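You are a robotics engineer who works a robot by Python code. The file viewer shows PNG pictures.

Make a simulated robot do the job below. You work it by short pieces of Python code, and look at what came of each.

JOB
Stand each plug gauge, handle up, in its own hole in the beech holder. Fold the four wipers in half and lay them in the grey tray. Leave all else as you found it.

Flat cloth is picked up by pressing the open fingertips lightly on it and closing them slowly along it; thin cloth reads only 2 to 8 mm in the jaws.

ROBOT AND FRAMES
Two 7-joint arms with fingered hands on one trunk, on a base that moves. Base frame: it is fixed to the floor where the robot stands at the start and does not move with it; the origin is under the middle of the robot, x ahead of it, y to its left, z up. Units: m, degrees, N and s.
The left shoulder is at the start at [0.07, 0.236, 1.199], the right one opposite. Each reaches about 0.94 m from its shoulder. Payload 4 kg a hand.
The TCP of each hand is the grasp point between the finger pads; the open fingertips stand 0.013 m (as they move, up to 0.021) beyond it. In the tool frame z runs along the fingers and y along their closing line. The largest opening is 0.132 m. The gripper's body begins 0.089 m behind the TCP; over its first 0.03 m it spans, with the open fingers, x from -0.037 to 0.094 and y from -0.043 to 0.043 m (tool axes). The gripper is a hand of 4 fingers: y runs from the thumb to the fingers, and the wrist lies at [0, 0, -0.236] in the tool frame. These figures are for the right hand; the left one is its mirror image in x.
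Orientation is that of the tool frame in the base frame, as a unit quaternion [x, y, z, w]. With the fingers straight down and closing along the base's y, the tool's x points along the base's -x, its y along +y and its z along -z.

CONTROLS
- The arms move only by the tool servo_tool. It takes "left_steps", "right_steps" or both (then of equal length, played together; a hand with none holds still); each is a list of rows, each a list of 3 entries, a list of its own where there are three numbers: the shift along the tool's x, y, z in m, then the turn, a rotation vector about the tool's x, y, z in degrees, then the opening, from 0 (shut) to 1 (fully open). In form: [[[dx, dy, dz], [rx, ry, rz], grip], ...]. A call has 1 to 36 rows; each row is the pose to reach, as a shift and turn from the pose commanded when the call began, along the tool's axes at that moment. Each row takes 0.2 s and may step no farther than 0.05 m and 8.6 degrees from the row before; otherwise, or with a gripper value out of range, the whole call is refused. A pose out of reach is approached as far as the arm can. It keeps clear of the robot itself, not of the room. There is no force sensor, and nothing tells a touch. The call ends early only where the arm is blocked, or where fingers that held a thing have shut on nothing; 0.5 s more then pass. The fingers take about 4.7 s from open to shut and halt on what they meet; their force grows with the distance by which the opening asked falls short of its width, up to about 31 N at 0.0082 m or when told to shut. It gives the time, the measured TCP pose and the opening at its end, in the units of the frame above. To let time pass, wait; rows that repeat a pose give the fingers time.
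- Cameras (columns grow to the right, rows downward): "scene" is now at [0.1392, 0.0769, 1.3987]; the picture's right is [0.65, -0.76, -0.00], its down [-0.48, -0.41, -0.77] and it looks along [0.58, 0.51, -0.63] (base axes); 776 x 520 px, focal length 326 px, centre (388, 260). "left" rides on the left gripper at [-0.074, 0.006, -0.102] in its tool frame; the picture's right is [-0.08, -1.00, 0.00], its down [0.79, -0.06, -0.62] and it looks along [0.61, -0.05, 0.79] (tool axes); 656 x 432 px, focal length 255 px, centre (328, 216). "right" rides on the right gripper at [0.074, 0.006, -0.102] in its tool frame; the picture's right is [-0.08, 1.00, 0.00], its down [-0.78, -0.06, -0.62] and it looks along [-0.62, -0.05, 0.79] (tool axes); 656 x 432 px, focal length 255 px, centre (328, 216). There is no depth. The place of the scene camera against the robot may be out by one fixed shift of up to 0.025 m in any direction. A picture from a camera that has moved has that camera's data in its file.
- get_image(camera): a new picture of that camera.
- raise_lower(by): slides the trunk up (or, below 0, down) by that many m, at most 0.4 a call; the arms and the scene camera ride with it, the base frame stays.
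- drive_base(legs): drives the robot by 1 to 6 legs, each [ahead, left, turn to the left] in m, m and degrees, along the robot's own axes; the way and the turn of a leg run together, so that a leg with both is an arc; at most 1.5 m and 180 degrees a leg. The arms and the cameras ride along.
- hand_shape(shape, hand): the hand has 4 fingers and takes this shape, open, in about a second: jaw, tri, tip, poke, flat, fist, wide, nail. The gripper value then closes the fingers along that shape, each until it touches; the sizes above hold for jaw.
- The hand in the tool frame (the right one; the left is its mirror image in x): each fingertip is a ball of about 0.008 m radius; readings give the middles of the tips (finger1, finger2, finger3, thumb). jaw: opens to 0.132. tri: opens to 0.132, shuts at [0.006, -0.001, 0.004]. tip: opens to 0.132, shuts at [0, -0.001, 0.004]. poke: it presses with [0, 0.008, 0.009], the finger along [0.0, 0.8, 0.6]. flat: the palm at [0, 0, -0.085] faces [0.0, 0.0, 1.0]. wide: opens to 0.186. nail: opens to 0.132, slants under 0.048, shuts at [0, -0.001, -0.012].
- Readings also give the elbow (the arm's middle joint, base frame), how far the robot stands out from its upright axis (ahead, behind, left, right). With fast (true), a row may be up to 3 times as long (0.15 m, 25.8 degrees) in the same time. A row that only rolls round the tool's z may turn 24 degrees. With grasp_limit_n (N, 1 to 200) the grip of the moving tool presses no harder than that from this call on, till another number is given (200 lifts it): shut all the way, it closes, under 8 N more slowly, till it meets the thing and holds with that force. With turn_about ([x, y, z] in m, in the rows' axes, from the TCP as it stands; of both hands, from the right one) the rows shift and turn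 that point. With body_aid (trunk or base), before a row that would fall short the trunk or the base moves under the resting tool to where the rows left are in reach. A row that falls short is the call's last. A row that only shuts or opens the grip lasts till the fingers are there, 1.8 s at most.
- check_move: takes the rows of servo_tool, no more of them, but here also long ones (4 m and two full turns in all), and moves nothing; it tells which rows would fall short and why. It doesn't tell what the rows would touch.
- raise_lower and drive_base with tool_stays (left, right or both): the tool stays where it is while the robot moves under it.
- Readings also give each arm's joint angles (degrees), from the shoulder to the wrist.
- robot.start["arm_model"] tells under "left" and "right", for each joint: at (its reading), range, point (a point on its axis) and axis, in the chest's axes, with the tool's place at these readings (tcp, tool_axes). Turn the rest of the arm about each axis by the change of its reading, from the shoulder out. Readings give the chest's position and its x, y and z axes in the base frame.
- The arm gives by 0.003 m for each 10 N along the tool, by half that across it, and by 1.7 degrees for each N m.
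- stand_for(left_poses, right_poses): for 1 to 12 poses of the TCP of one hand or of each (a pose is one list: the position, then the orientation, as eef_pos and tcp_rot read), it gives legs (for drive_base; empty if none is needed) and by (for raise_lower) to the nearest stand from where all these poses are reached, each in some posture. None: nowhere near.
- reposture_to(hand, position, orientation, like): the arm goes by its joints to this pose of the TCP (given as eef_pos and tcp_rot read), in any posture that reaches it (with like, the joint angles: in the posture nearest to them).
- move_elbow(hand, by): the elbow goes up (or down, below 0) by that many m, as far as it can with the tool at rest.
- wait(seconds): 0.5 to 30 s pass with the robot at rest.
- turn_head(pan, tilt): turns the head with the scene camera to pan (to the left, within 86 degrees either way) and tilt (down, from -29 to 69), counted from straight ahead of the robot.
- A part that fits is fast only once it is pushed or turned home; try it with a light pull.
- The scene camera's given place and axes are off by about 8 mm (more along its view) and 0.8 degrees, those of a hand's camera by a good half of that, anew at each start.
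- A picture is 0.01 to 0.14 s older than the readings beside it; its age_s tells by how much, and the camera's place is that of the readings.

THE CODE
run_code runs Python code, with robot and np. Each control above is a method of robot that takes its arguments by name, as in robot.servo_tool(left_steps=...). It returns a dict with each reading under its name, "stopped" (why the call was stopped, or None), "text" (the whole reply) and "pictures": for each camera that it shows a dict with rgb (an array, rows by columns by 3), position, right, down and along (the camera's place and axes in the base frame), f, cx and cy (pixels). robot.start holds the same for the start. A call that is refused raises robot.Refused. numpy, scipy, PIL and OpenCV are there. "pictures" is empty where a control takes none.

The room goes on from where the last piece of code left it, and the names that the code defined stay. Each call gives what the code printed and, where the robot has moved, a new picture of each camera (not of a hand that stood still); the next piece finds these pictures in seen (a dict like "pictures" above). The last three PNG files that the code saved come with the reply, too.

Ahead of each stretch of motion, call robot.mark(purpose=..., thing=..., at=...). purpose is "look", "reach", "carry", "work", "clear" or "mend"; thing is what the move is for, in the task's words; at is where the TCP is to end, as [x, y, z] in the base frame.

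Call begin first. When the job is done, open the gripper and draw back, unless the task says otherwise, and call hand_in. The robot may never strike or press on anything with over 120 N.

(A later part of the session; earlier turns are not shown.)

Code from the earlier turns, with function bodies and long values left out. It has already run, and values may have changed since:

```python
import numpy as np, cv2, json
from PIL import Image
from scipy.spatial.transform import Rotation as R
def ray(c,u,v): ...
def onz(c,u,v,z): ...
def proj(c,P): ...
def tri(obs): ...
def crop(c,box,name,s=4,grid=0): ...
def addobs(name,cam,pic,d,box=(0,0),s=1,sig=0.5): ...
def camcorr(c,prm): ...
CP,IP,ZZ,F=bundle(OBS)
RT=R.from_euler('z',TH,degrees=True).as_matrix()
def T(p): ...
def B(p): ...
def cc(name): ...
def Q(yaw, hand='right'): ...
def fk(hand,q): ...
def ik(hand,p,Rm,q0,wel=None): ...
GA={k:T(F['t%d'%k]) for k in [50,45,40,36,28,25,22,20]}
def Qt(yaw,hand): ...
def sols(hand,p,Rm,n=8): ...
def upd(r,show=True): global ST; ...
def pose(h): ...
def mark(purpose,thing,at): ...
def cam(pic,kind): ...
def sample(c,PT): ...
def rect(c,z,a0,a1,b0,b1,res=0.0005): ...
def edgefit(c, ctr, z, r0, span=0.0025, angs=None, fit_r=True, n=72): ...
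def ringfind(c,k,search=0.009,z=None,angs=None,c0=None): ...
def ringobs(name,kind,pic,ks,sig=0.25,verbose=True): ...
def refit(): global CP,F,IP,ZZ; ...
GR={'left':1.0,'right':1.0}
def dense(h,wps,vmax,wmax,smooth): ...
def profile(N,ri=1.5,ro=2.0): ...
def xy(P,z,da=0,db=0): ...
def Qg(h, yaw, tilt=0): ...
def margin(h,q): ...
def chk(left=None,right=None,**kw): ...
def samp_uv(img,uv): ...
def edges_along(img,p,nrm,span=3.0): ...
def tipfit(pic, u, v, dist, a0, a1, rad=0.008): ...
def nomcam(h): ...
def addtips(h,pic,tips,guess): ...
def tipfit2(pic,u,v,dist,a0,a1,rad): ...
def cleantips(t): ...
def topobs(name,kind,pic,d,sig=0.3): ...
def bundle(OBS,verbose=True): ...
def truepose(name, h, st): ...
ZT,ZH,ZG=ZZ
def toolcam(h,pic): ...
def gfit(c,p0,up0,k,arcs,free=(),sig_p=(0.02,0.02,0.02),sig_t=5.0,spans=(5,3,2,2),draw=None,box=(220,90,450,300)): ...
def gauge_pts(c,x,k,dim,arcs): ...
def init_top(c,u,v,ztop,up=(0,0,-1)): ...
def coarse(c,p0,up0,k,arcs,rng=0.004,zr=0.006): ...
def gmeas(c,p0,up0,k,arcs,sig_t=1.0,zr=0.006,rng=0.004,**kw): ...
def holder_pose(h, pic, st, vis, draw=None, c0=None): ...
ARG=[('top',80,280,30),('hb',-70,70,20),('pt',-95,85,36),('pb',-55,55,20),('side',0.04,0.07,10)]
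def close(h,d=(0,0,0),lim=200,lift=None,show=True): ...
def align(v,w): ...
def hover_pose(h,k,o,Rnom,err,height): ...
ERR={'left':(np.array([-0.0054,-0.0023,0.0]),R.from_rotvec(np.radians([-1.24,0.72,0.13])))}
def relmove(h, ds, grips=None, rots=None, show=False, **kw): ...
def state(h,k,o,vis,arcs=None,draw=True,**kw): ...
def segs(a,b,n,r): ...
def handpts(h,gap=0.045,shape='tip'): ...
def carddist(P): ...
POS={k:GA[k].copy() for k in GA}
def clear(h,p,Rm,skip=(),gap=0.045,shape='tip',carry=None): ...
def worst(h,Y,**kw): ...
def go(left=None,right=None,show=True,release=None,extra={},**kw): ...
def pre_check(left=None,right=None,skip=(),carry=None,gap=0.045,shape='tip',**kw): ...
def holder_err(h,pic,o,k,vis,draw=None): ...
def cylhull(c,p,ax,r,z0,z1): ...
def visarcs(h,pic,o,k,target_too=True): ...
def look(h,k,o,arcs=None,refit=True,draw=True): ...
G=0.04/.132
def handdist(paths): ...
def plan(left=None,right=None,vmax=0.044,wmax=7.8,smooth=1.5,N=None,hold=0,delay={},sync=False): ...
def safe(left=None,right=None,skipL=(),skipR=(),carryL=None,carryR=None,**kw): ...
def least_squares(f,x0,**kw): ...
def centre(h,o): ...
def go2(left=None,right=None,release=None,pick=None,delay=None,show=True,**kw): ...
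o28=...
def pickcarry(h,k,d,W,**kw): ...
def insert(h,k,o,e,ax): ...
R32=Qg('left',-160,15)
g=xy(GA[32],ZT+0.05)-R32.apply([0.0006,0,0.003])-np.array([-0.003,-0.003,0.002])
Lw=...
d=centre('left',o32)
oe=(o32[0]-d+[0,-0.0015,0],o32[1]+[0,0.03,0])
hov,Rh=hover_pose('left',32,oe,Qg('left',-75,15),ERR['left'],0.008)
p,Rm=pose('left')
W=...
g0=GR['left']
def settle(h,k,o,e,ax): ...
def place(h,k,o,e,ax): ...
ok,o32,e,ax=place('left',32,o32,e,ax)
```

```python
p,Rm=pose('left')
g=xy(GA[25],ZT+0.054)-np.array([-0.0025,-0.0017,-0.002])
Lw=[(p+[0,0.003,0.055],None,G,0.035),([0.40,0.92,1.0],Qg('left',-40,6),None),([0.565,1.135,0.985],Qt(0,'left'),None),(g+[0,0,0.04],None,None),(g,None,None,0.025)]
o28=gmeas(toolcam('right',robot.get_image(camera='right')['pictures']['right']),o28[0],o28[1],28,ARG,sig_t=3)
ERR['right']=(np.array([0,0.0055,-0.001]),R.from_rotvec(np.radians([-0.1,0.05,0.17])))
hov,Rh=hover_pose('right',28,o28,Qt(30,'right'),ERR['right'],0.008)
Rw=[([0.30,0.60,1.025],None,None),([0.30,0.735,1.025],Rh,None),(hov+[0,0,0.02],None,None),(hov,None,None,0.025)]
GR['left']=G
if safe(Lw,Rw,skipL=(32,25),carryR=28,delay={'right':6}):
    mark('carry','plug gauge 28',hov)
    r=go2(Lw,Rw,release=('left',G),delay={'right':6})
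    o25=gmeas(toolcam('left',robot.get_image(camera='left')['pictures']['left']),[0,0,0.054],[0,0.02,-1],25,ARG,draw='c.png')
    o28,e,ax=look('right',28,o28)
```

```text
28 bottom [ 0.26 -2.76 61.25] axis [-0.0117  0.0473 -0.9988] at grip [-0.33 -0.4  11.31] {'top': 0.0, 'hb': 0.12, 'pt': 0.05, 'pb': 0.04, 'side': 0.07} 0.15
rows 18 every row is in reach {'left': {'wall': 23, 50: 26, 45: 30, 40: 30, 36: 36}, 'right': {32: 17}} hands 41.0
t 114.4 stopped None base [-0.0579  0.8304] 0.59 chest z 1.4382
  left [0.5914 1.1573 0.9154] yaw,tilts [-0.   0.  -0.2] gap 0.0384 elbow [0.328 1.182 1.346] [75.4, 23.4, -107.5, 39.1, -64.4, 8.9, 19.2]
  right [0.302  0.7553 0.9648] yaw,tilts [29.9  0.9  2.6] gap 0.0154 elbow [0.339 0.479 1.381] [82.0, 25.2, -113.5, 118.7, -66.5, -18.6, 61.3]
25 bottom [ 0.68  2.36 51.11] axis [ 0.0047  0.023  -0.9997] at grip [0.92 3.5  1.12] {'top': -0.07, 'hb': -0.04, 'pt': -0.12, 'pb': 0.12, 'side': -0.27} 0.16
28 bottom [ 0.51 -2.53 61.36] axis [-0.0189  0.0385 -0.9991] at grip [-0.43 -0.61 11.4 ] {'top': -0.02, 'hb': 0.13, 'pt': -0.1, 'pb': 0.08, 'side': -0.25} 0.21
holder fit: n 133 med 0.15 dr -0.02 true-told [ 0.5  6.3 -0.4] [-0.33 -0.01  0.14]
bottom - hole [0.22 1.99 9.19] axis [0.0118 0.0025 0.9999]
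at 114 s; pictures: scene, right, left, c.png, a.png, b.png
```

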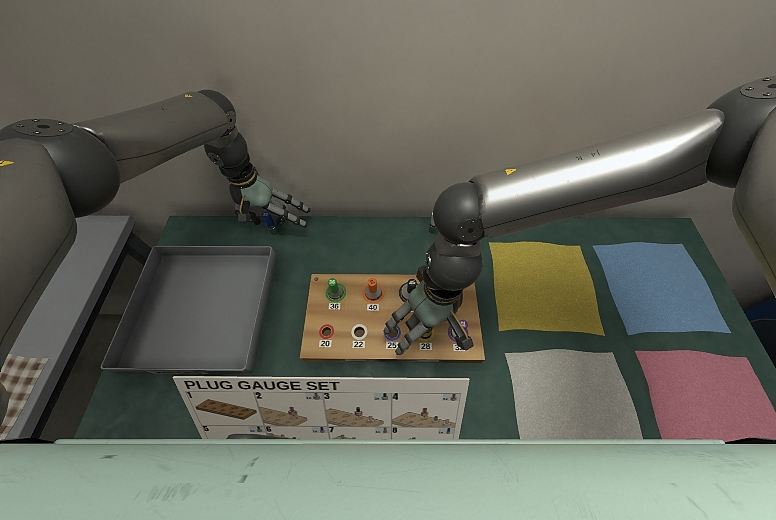

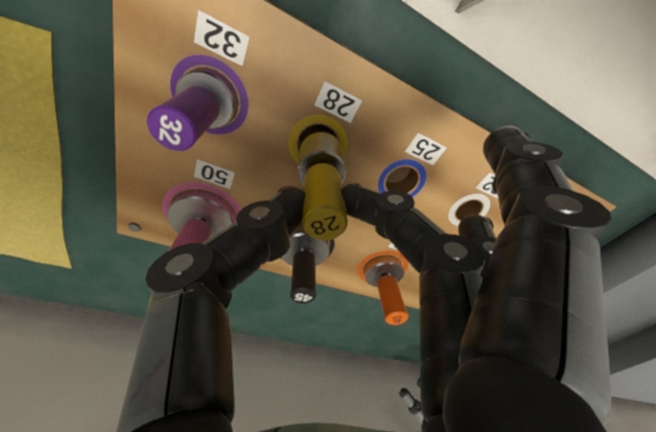

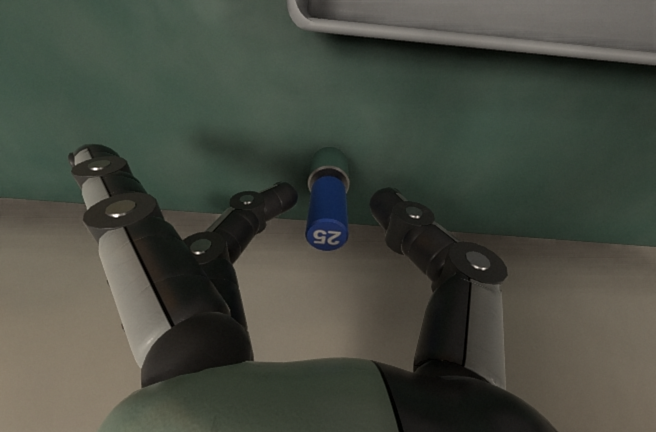

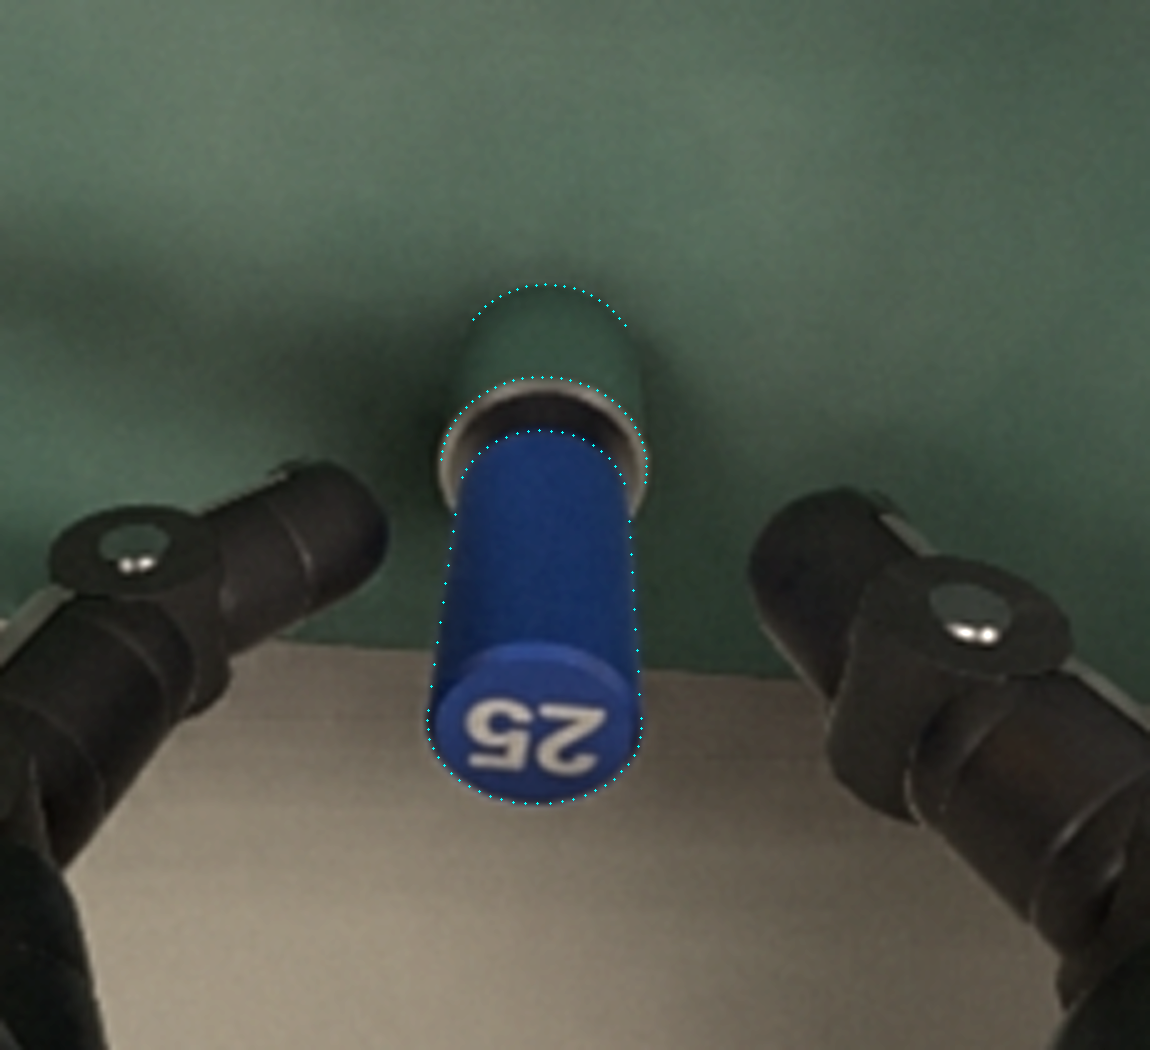

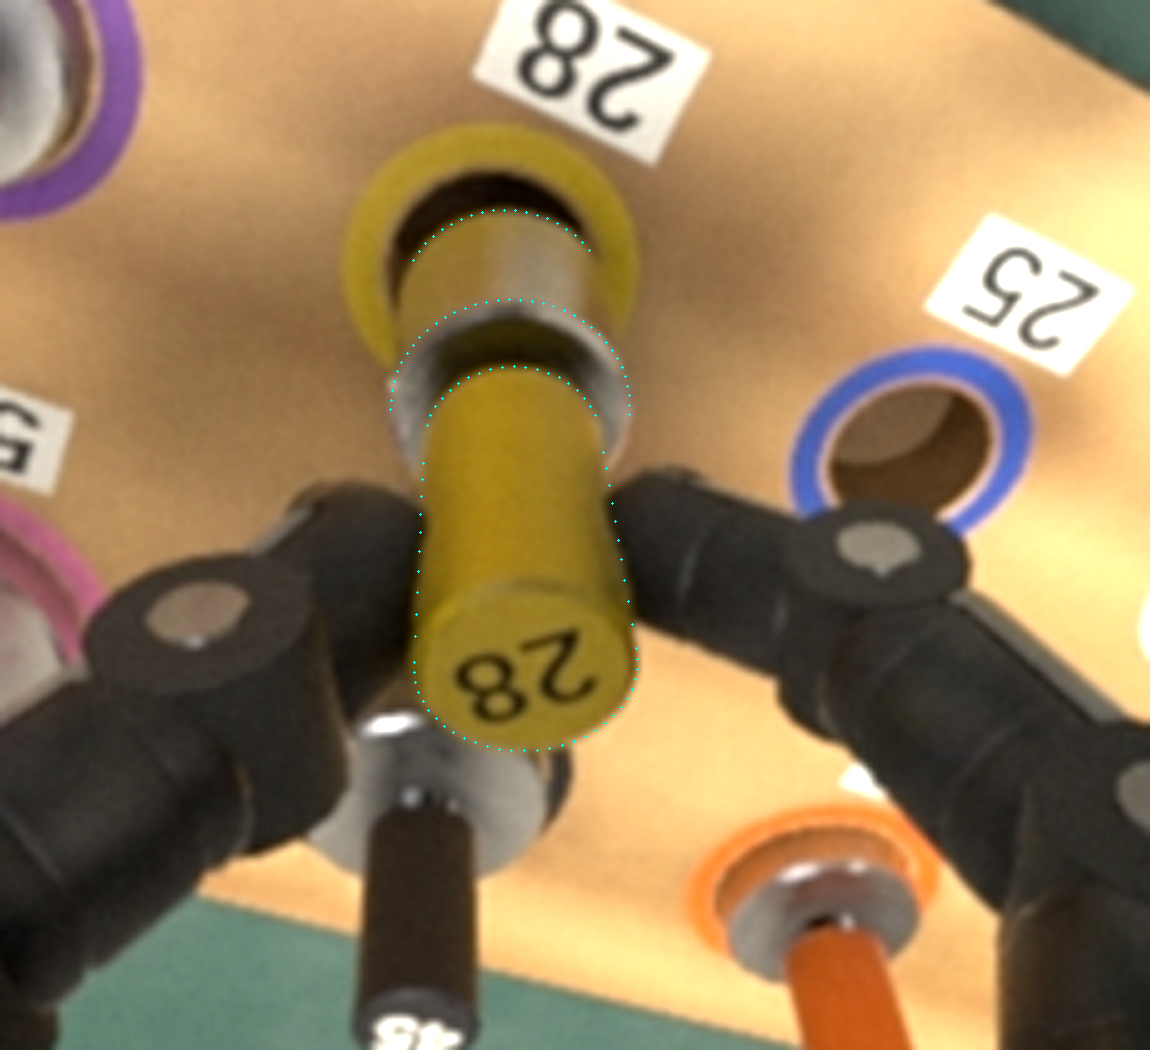

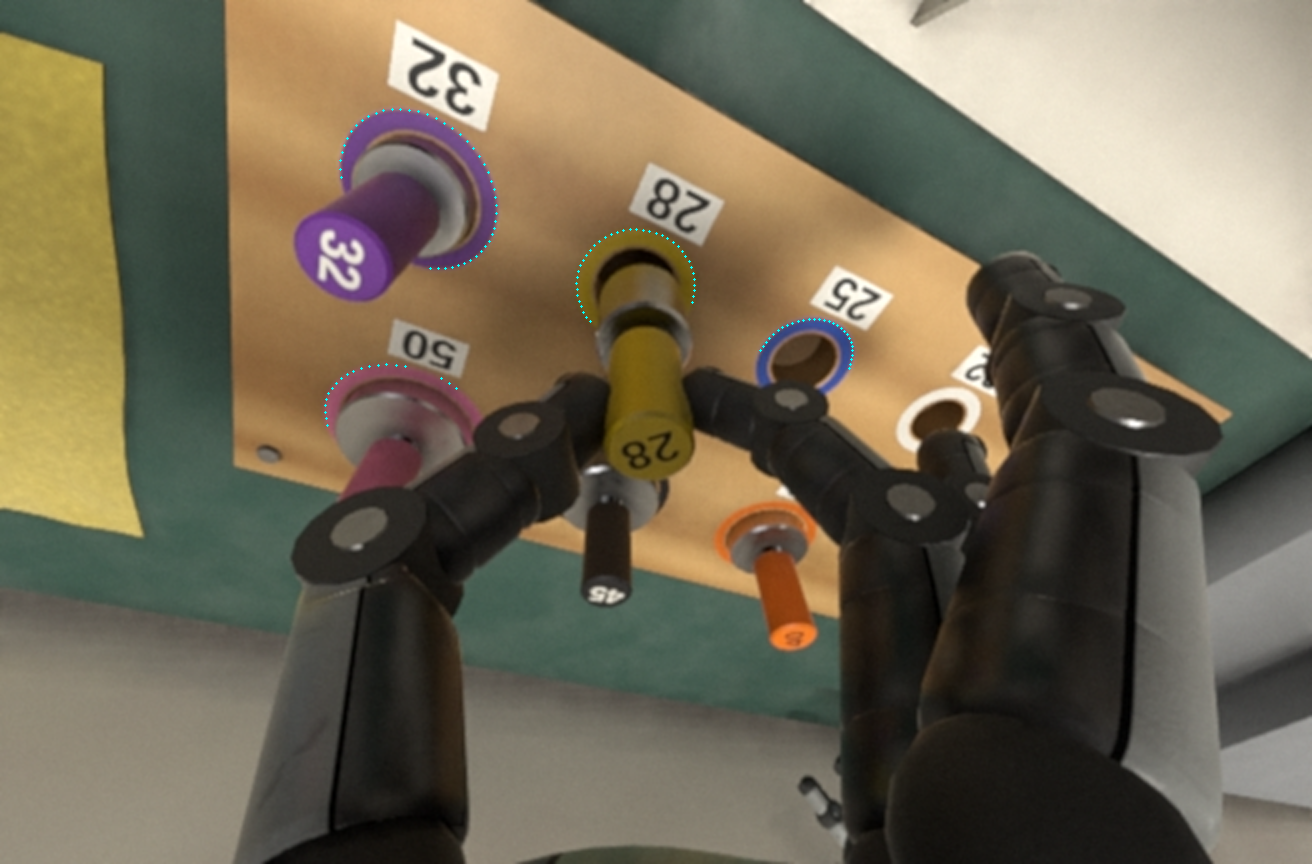

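```python
ok,o28,e,ax=place('right',28,o28,e,ax);print(ok)
```

```text
28 bottom [ 0.59 -2.38 61.16] axis [-0.0186  0.0354 -0.9992] at grip [-0.34 -0.61 11.2 ] {'top': 0.1, 'hb': 0.12, 'pt': -0.14, 'pb': 0.07, 'side': -0.23} 0.23
holder fit: n 129 med 0.17 dr -0.06 true-told [ 0.5  5.9 -0.6] [-0.25 -0.11  0.23]
bottom - hole [ 0.48 -0.01  3.66] axis [ 0.0036 -0.0031  1.    ]
28 bottom [ 0.27 -2.3  60.26] axis [-0.      0.0349 -0.9994] at grip [ 0.27 -0.56 10.29] {'top': 0.03, 'hb': 0.17, 'pt': -0.03, 'side': -0.16} 0.27
28 bottom [ 0.33 -2.28 60.13] axis [-0.      0.0345 -0.9994] at grip [ 0.32 -0.55 10.16] {'top': 0.01, 'hb': 0.17, 'pt': -0.01, 'side': -0.19} 0.25
holder fit: n 122 med 0.18 dr -0.02 true-told [ 0.3  6.3 -0.3] [-0.26 -0.12  0.16]
bottom - hole [-0.37 -0.26 -4.81] axis [ 0.003  -0.0011  1.    ]
top moved px [-0.1023 -0.507 ]
t 117.7 stopped None base [-0.0579  0.8304] 0.59 chest z 1.4382
  left [0.5915 1.1574 0.9155] yaw,tilts [-0.   0.  -0.2] gap 0.0384 elbow [0.328 1.182 1.346] [75.4, 23.4, -107.5, 39.1, -64.4, 9.0, 19.2]
  right [0.3017 0.7542 0.9352] yaw,tilts [29.9  0.4  2.6] gap 0.0154 elbow [0.335 0.481 1.361] [78.6, 24.8, -115.2, 115.4, -63.7, -21.8, 57.9]
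28 bottom [ 0.91 -2.42 60.29] axis [-0.0121  0.0371 -0.9992] at grip [ 0.31 -0.57 10.33] {'top': 0.05, 'hb': -0.06, 'pt': 0.14, 'side': -0.31} 0.21
holder fit: n 100 med 0.17 dr -0.04 true-told [-0.1  5.8 -0.4] [ 0.05 -0.34  0.24]
bottom - hole [ -0.04   0.72 -20.13] axis [-0.0007 -0.0066  1.    ]
True
at 118 s; pictures: scene, right, a.png, b.png
```

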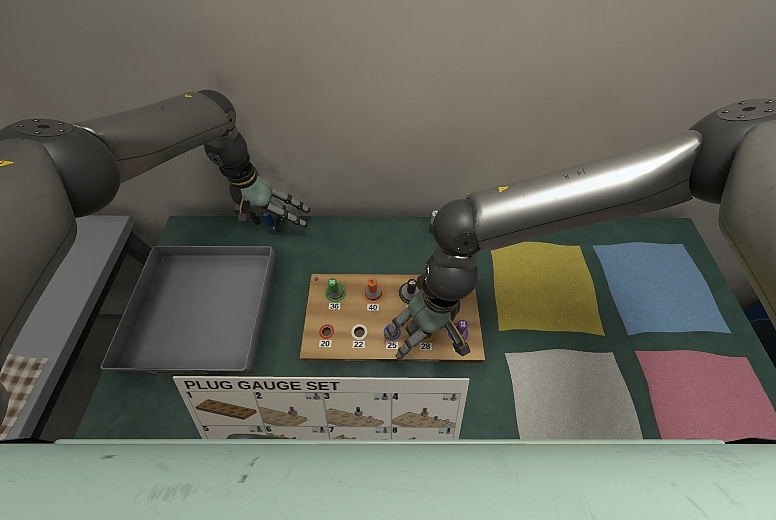

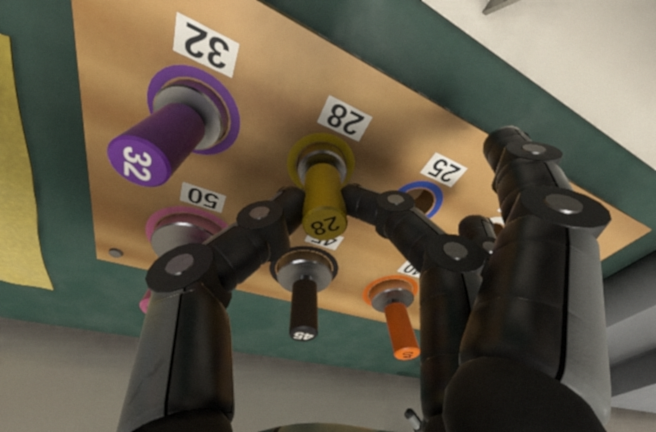

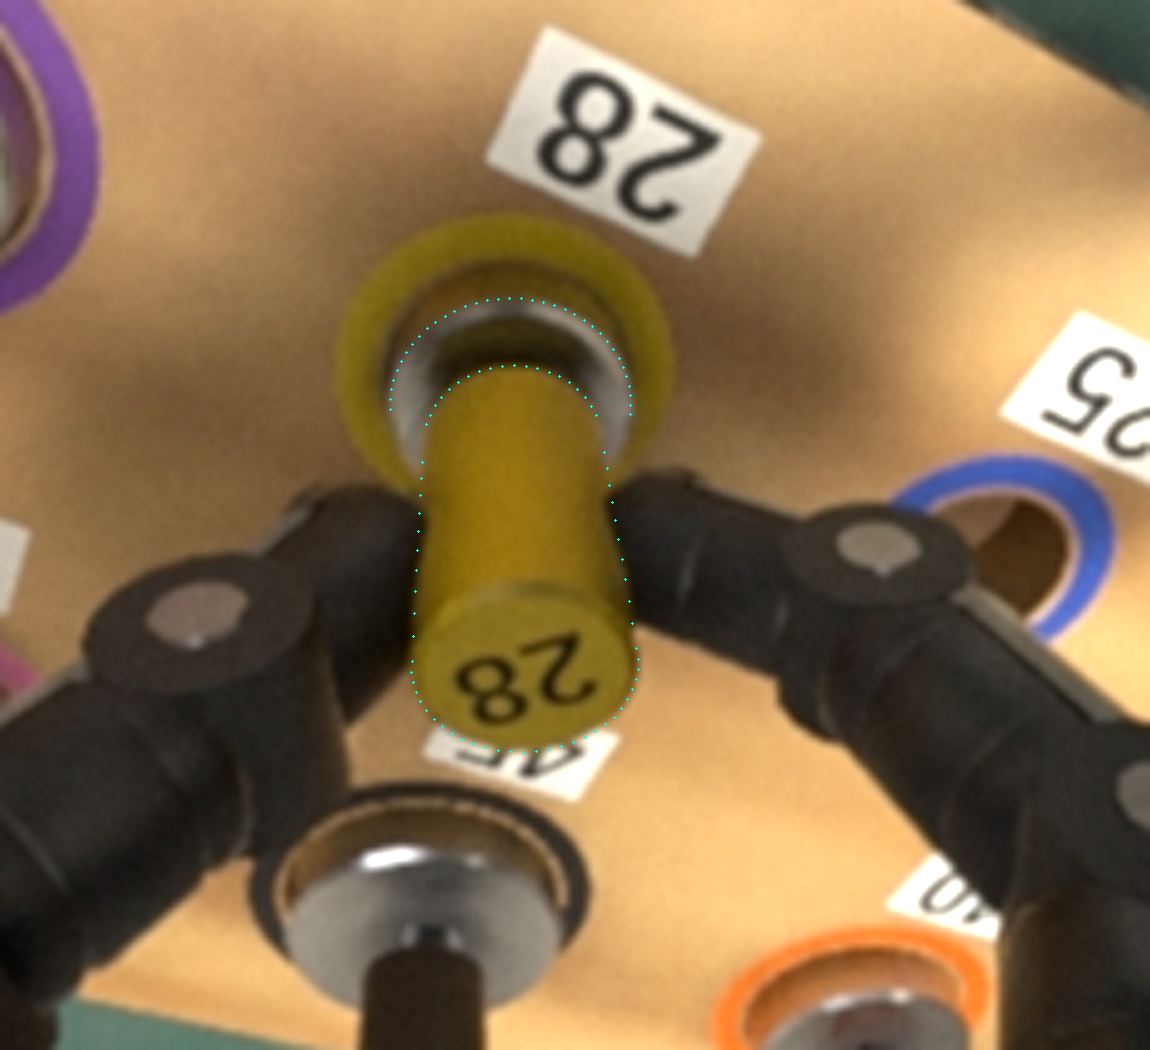

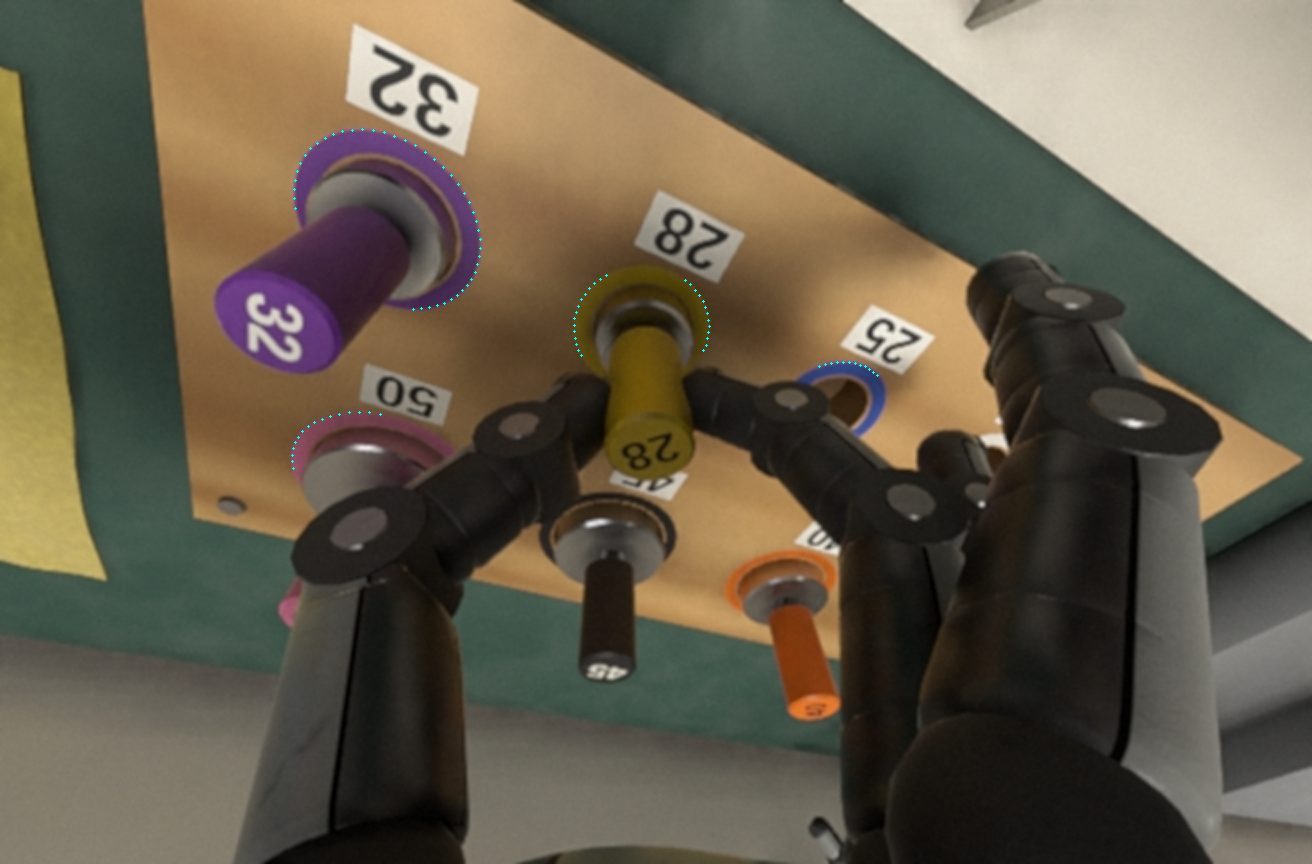

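```python
p,Rm=pose('right')
g=xy(GA[22],ZT+0.054)-np.array([0.0,0.006,-0.002])
Rw=[(p+[0,0,0.045],None,G,0.035),([0.44,0.73,1.0],Qt(12,'right'),None),([0.58,0.718,0.985],Qt(0,'right'),None),(g+[0,0,0.04],None,None),(g,None,None,0.025)]
oe=(np.array([0.0006,-0.002,0.0512]),np.array([0.005,0.052,-1]))
ERR['left']=(np.array([-0.0042,-0.002,0.0005]),R.from_rotvec(np.radians([-1.1,1.0,0.2])))
hov,Rh=hover_pose('left',25,oe,Qt(-50,'left'),ERR['left'],0.008)
p,Rm=pose('left')
Lw=[(p+[-0.003,0,0.03],None,0.0,0.022),([0.54,1.135,0.995],None,None),([0.34,1.04,1.01],Qt(-40,'left'),None),([0.30,0.88,0.995],Rh,None),(hov+[0,0.008,0.02],None,None),(hov,None,None,0.025)]
GR['right']=G;g0=GR['left'];GR['left']=0.0
ok=safe(Lw,Rw,skipR=(28,22),skipL=(25,),carryL=25,delay={'left':11});GR['left']=g0
if ok:
    mark('carry','plug gauge 25',hov)
    r=go2(Lw,Rw,release=('right',G),pick=('left',centre('left',o25)),delay={'left':3});POS.pop(25)
    o22=gmeas(toolcam('right',robot.get_image(camera='right')['pictures']['right']),[0,0,0.054],[0,0,-1],22,ARG,rng=0.006,draw='c.png')
    o25,e,ax=look('left',25,oe)
```

```text
rows 27 every row is in reach {'left': {'wall': 25, 28: 23}, 'right': {'wall': 21, 50: 28, 45: 34, 32: 18}} hands 158.0
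t 122.6 stopped stopped in row 18 (left hand): the held thing left the tool; the commanded pose is now the measured one base [-0.0579  0.8304] 0.59 chest z 1.4392
  left [0.4921 1.1092 0.9986] yaw,tilts [-9.3 -0.4 -0.3] gap 0.0026 elbow [0.281 1.286 1.398] [82.7, 42.9, -101.4, 88.0, -72.8, -4.9, 35.0]
  right [0.5071 0.7239 0.9935] yaw,tilts [ 6.  -0.2  0.2] gap 0.0414 elbow [0.35  0.504 1.41 ] [86.7, 21.0, -109.3, 81.8, -68.8, -0.6, 56.0]
22 bottom [-3.71 -0.41 52.02] axis [-0.0002  0.0028 -1.    ] at grip [-3.72 -0.27  2.02] {'top': 0.11, 'hb': 0.73, 'pt': -0.13, 'pb': -0.39, 'side': -0.05} 0.8
25 bottom [ 5.02 -2.91 46.8 ] axis [-0.0369  0.057  -0.9977] at grip [ 3.18 -0.06 -3.08] {'top': -0.23, 'hb': -0.11, 'pt': -0.22, 'pb': -0.59, 'side': -0.24} 0.81
holder fit: n 40 med 0.08 dr -0.02 true-told [-1.6 -0.3 -0.3] [-1.25  0.76  0.45]
bottom - hole [193.36 278.17  57.68] axis [-0.0394 -0.0237  0.9989]
at 123 s; pictures: scene, right, left, c.png, a.png, b.png
```

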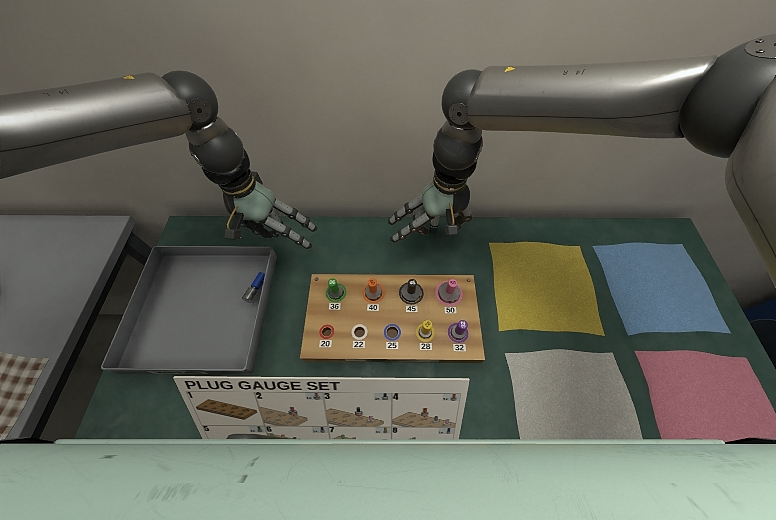

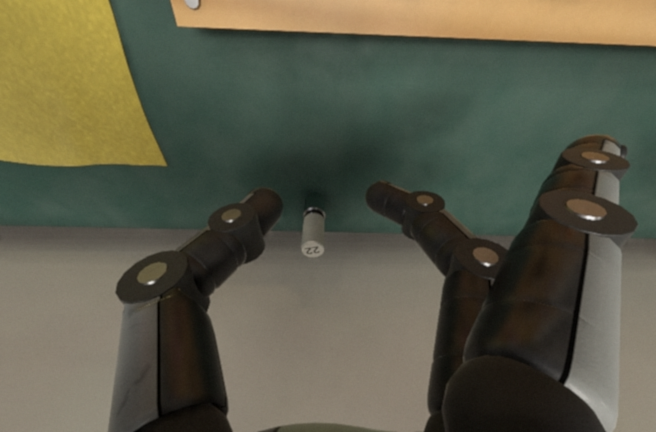

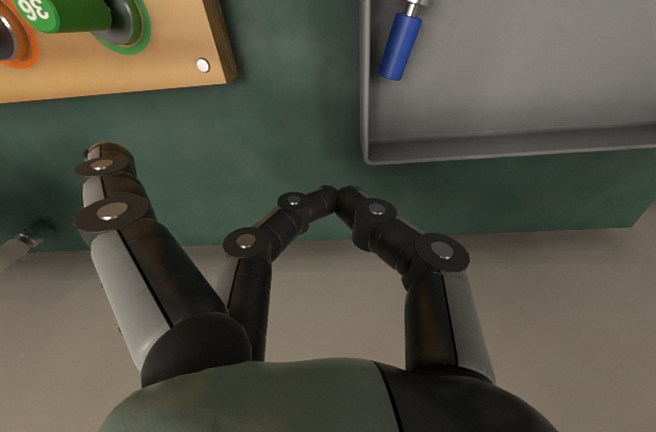

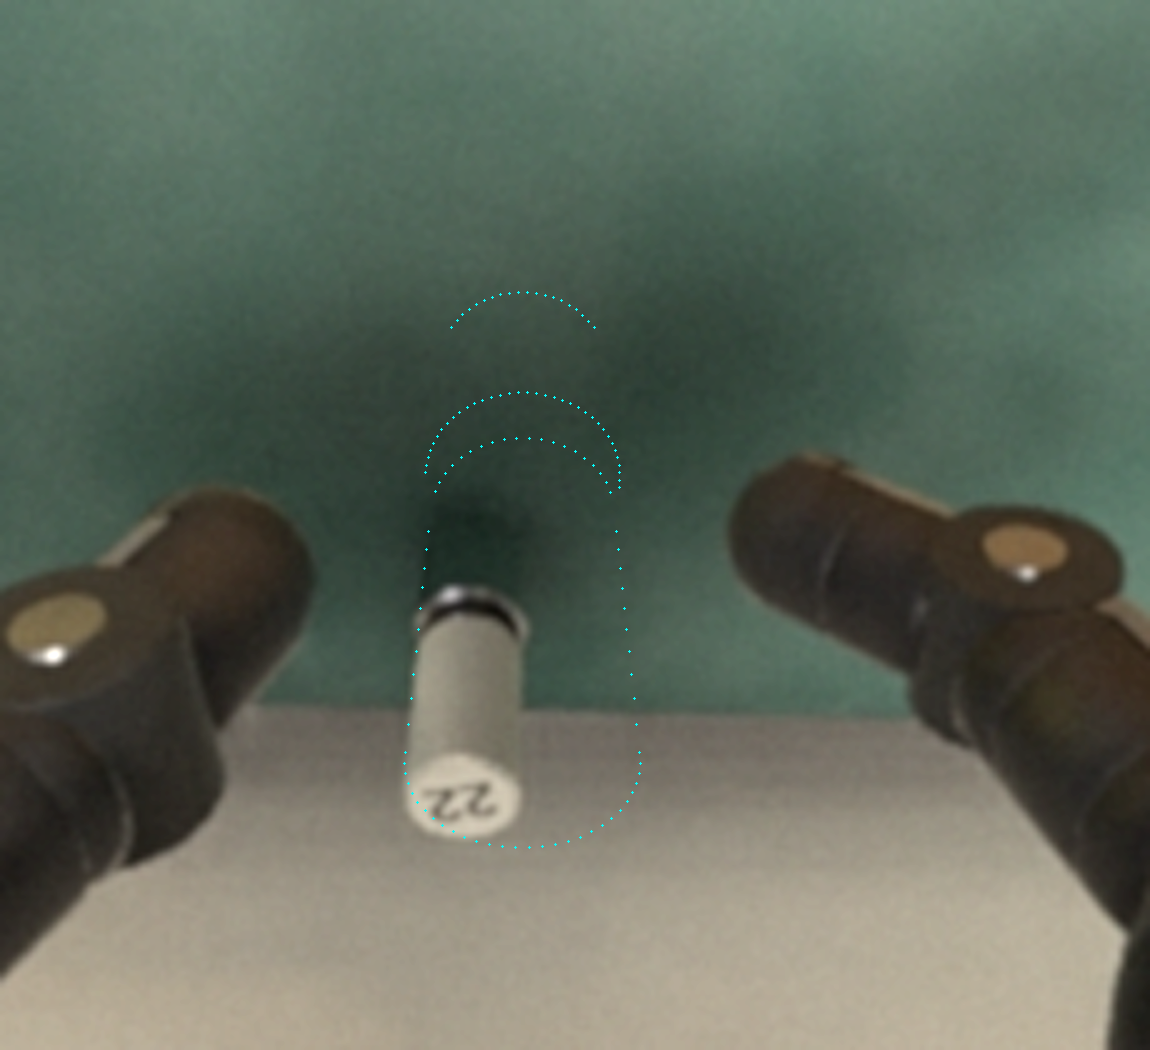

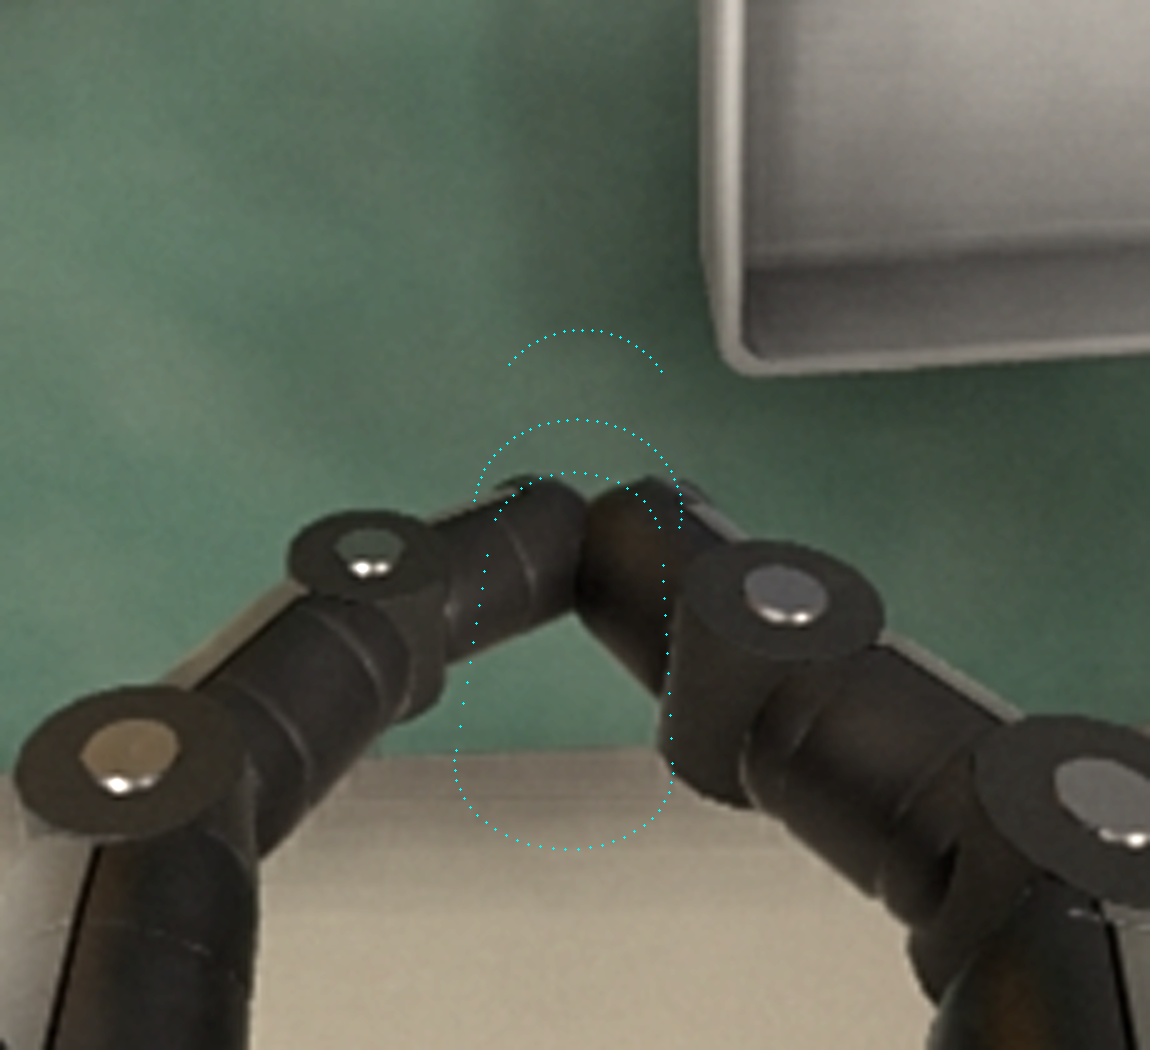

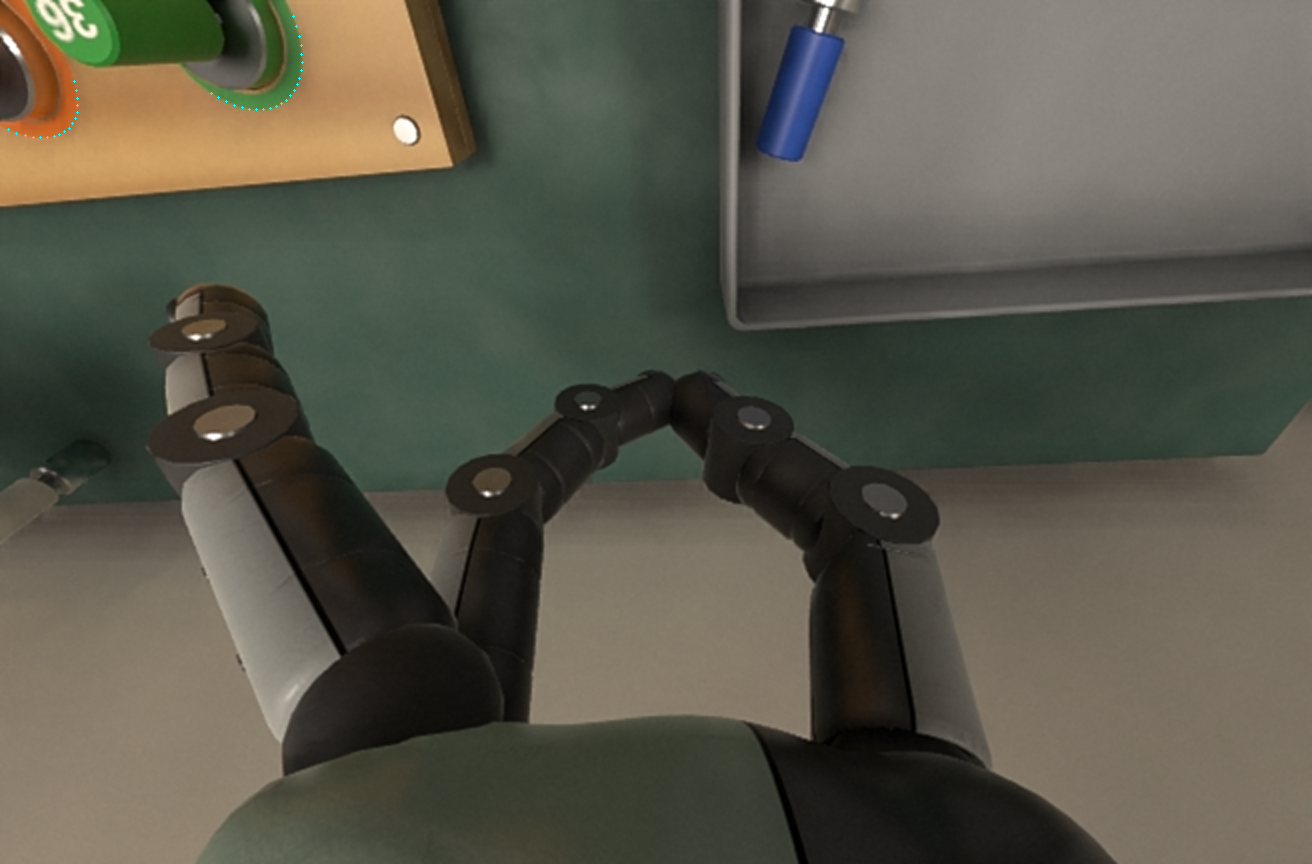

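```python
S30,L30,R30=seen['scene'],seen['left'],seen['right']
GR['left']=0.0;GR['right']=G
crop(S30,(200,230,360,340),'a.png',s=8,grid=10)
crop(L30,(330,0,480,180),'b.png',s=6,grid=10)
crop(R30,(240,0,656,432),'c.png',s=2)
print(ST['text'])
```

```text
time: 122.6
left_eef_pos: [0.7556, 1.2855, 0.9986]
left_tcp_rot: [1.0, -0.008, 0.004, 0.002]
left_finger_gap: 0.0026
left_shape: tip
left_fingertips: [[-0.0237, 0.1004, -0.0125], [0.0001, 0.0075, 0.005], [0.0236, 0.1018, -0.0115], [-0.0002, -0.0124, 0.0036]]
left_joint angles: [82.7, 42.9, -101.4, 88.0, -72.8, -4.9, 35.0]
left_elbow: [0.521, 1.4291, 1.3981]
right_eef_pos: [0.8269, 0.9065, 0.9935]
right_tcp_rot: [-0.125, 0.992, 0.002, 0.002]
right_finger_gap: 0.0414
right_shape: tip
right_fingertips: [[0.0223, 0.1013, -0.0112], [0.0006, 0.0285, 0.0054], [-0.0231, 0.1021, -0.0121], [-0.0005, -0.0301, 0.0028]]
right_joint angles: [86.7, 21.0, -109.3, 81.8, -68.8, -0.6, 56.0]
right_elbow: [0.7041, 0.6661, 1.4101]
left joints allow a turn about the tool's z of: [220.0, -140.0]
right joints allow a turn about the tool's z of: [120.0, -240.0]
trunk travel left (down, up): [-0.919, 0.021]
robot x, y, heading: [0.2524, 0.9292, 9.0]
stands out: [0.62, 0.29, 0.53, 0.41]
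chest position: [0.2585, 0.9333, 1.4392]
chest axes: [[0.9877, 0.1563, -0.004], [-0.1563, 0.9877, -0.0009], [0.0038, 0.0015, 1.0]]
head pan, tilt: [0.0, 59.9]
stopped in row 18 (left hand): the held thing left the tool; the commanded pose is now the measured one
at 123 s; pictures: a.png, b.png, c.png
```

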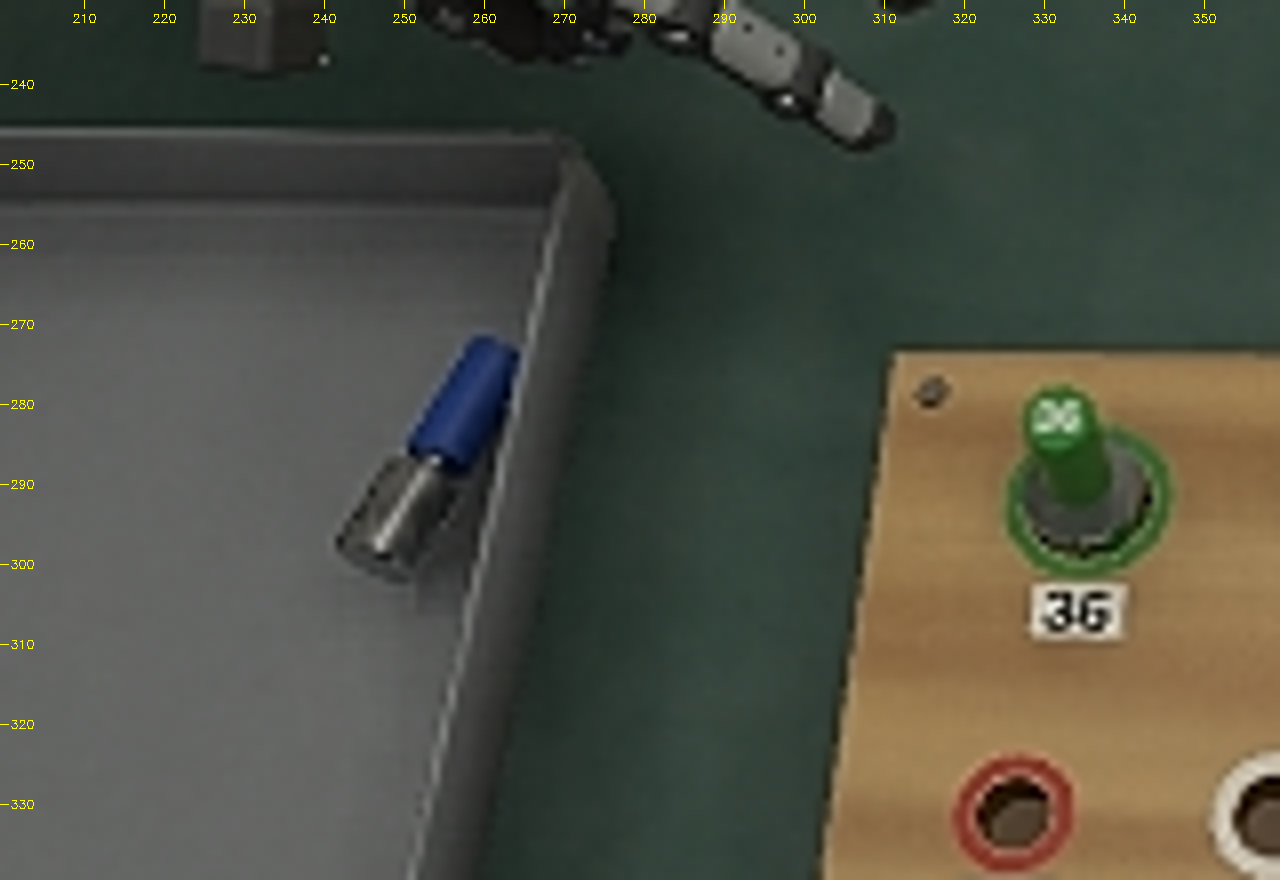

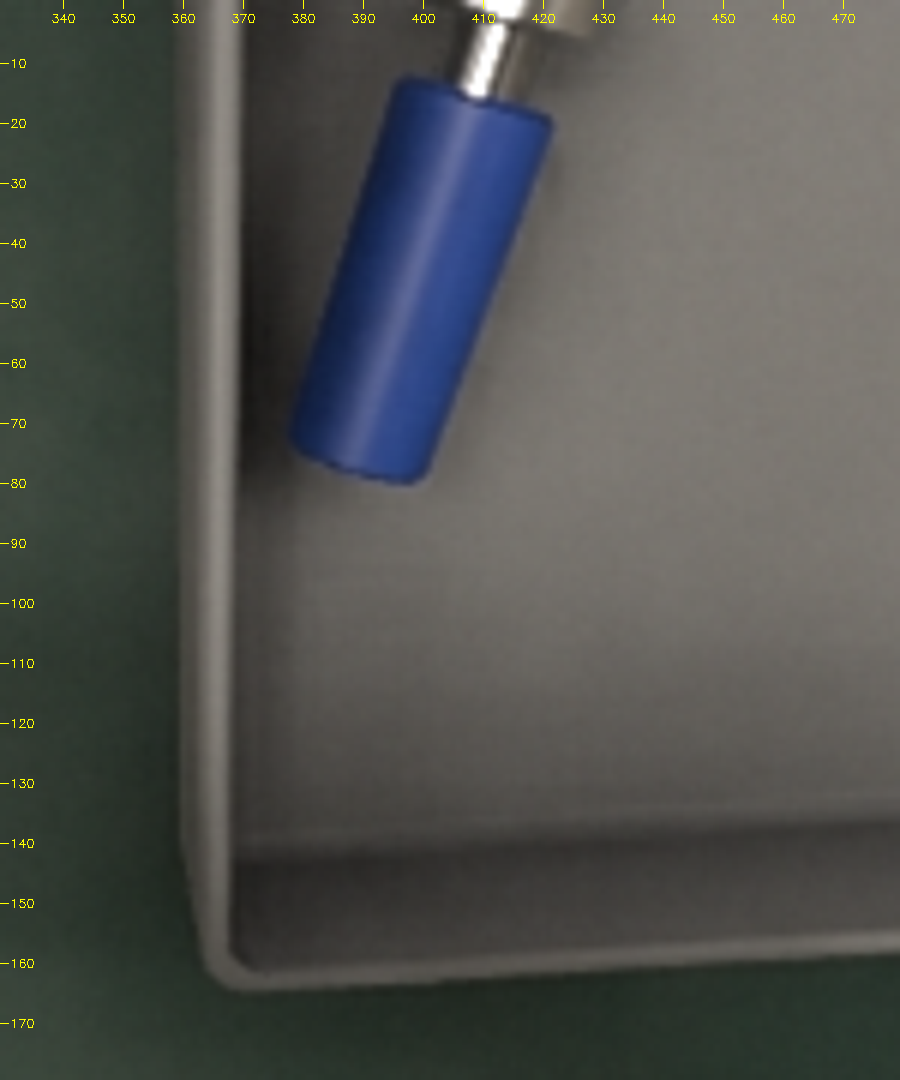

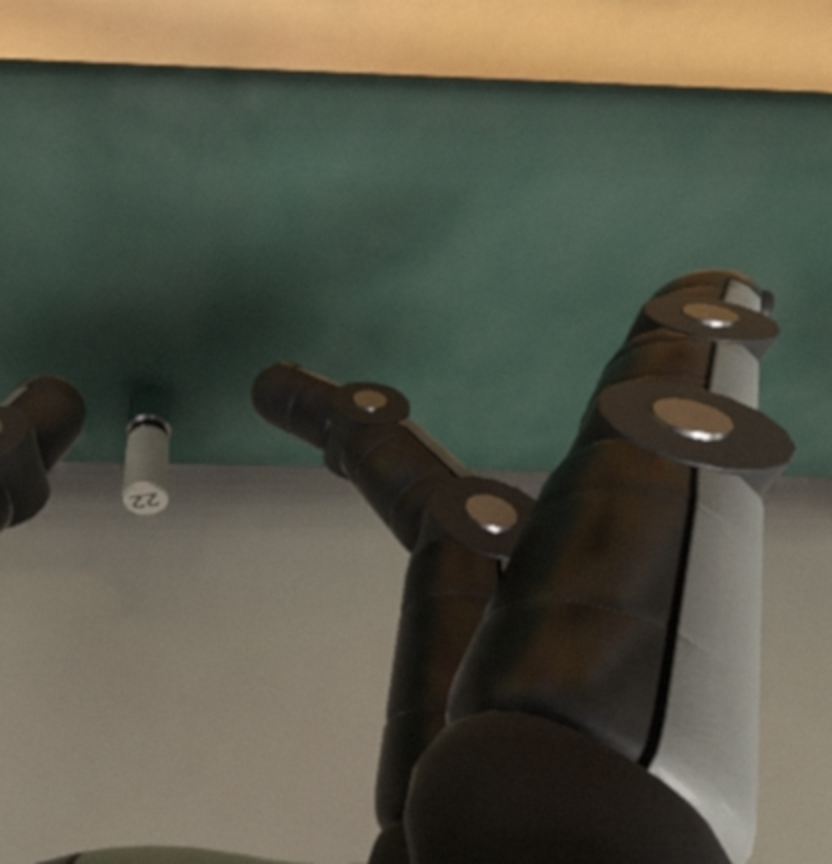

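```python
def handcam(h,pic,err=None):
    p0,R0=pose(h);dp,dR=ERR[h] if err is None else err
    pT=p0+dp;Rq=dR*R0;nc=camcorr(nomcam(h),CP[h]);c=dict(nc);c['position']=B(pT+Rq.apply(nc['position']))
    for a in ('right','down','along'): c[a]=RT@Rq.apply(nc[a])
    c['rgb']=pic['rgb'];return c
cl=handcam('left',L30)
def scenecam(pic,draw=None):
    c=cam(pic,'scene');return c
cs=scenecam(S30)
# scene correction from the holder's far-left corner and screw
print('scene check',T(onz(cs,200+893/8,230+352/8,ZH))-T(F['hFL']),T(onz(cs,200+931/8,230+391/8,ZH))-T(F['scL']))
print('left check',T(onz(cl,226,83.5,ZH))-T(F['hFL']))
zc=0.8775
for nm,(x,y) in dict(top=(357,462),hbot=(475,100)).items(): print(nm,T(onz(cl,330+x/6,y/6,zc)))
for nm,(x,y) in dict(top=(497,350),hbot=(440,458),pbot=(372,562)).items(): print('scene',nm,T(onz(cs,200+x/8,230+y/8,zc)))
P,res=tri([(cl,330+228/6,983/6),(cs,200+568/8,230+140/8)]);print('rim corner',T(P),res)
for z in (0.905,):
    for x,y in [(218,0),(215,500),(215,900),(500,968),(900,940)]: print('rim',T(onz(cl,330+x/6,y/6,z)))
for x,y in [(295,600),(295,840),(600,835)]: print('floor edge',T(onz(cl,330+x/6,y/6,0.865)))
Image.fromarray(rect(cl,zc,0.36,0.53,1.10,1.27,0.0002)).save('a.png')
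Image.fromarray(rect(cs,zc,0.18,0.54,1.10,1.46,0.0004)).save('b.png')
```

```text
scene check [-0.0026 -0.0009  0.    ] [-0.0018 -0.0001 -0.0001]
left check [-0.0004 -0.0004  0.    ]
top [0.4515 1.155  0.8775]
hbot [0.414  1.1663 0.8775]
scene top [0.45   1.1544 0.8775]
scene hbot [0.4131 1.1642 0.8775]
scene pbot [0.379  1.1771 0.8775]
rim corner [0.5148 1.1373 0.899 ] [array([ 0.5, -1.4]), array([ 0.2, -0.5])]
rim [0.4036 1.1332 0.905 ]
rim [0.4497 1.1335 0.905 ]
rim [0.5004 1.1342 0.905 ]
rim [0.5133 1.175  0.905 ]
rim [0.5126 1.2303 0.905 ]
floor edge [0.4713 1.1493 0.865 ]
floor edge [0.5082 1.151  0.865 ]
floor edge [0.5106 1.2    0.865 ]
at 123 s; pictures: a.png, b.png
```

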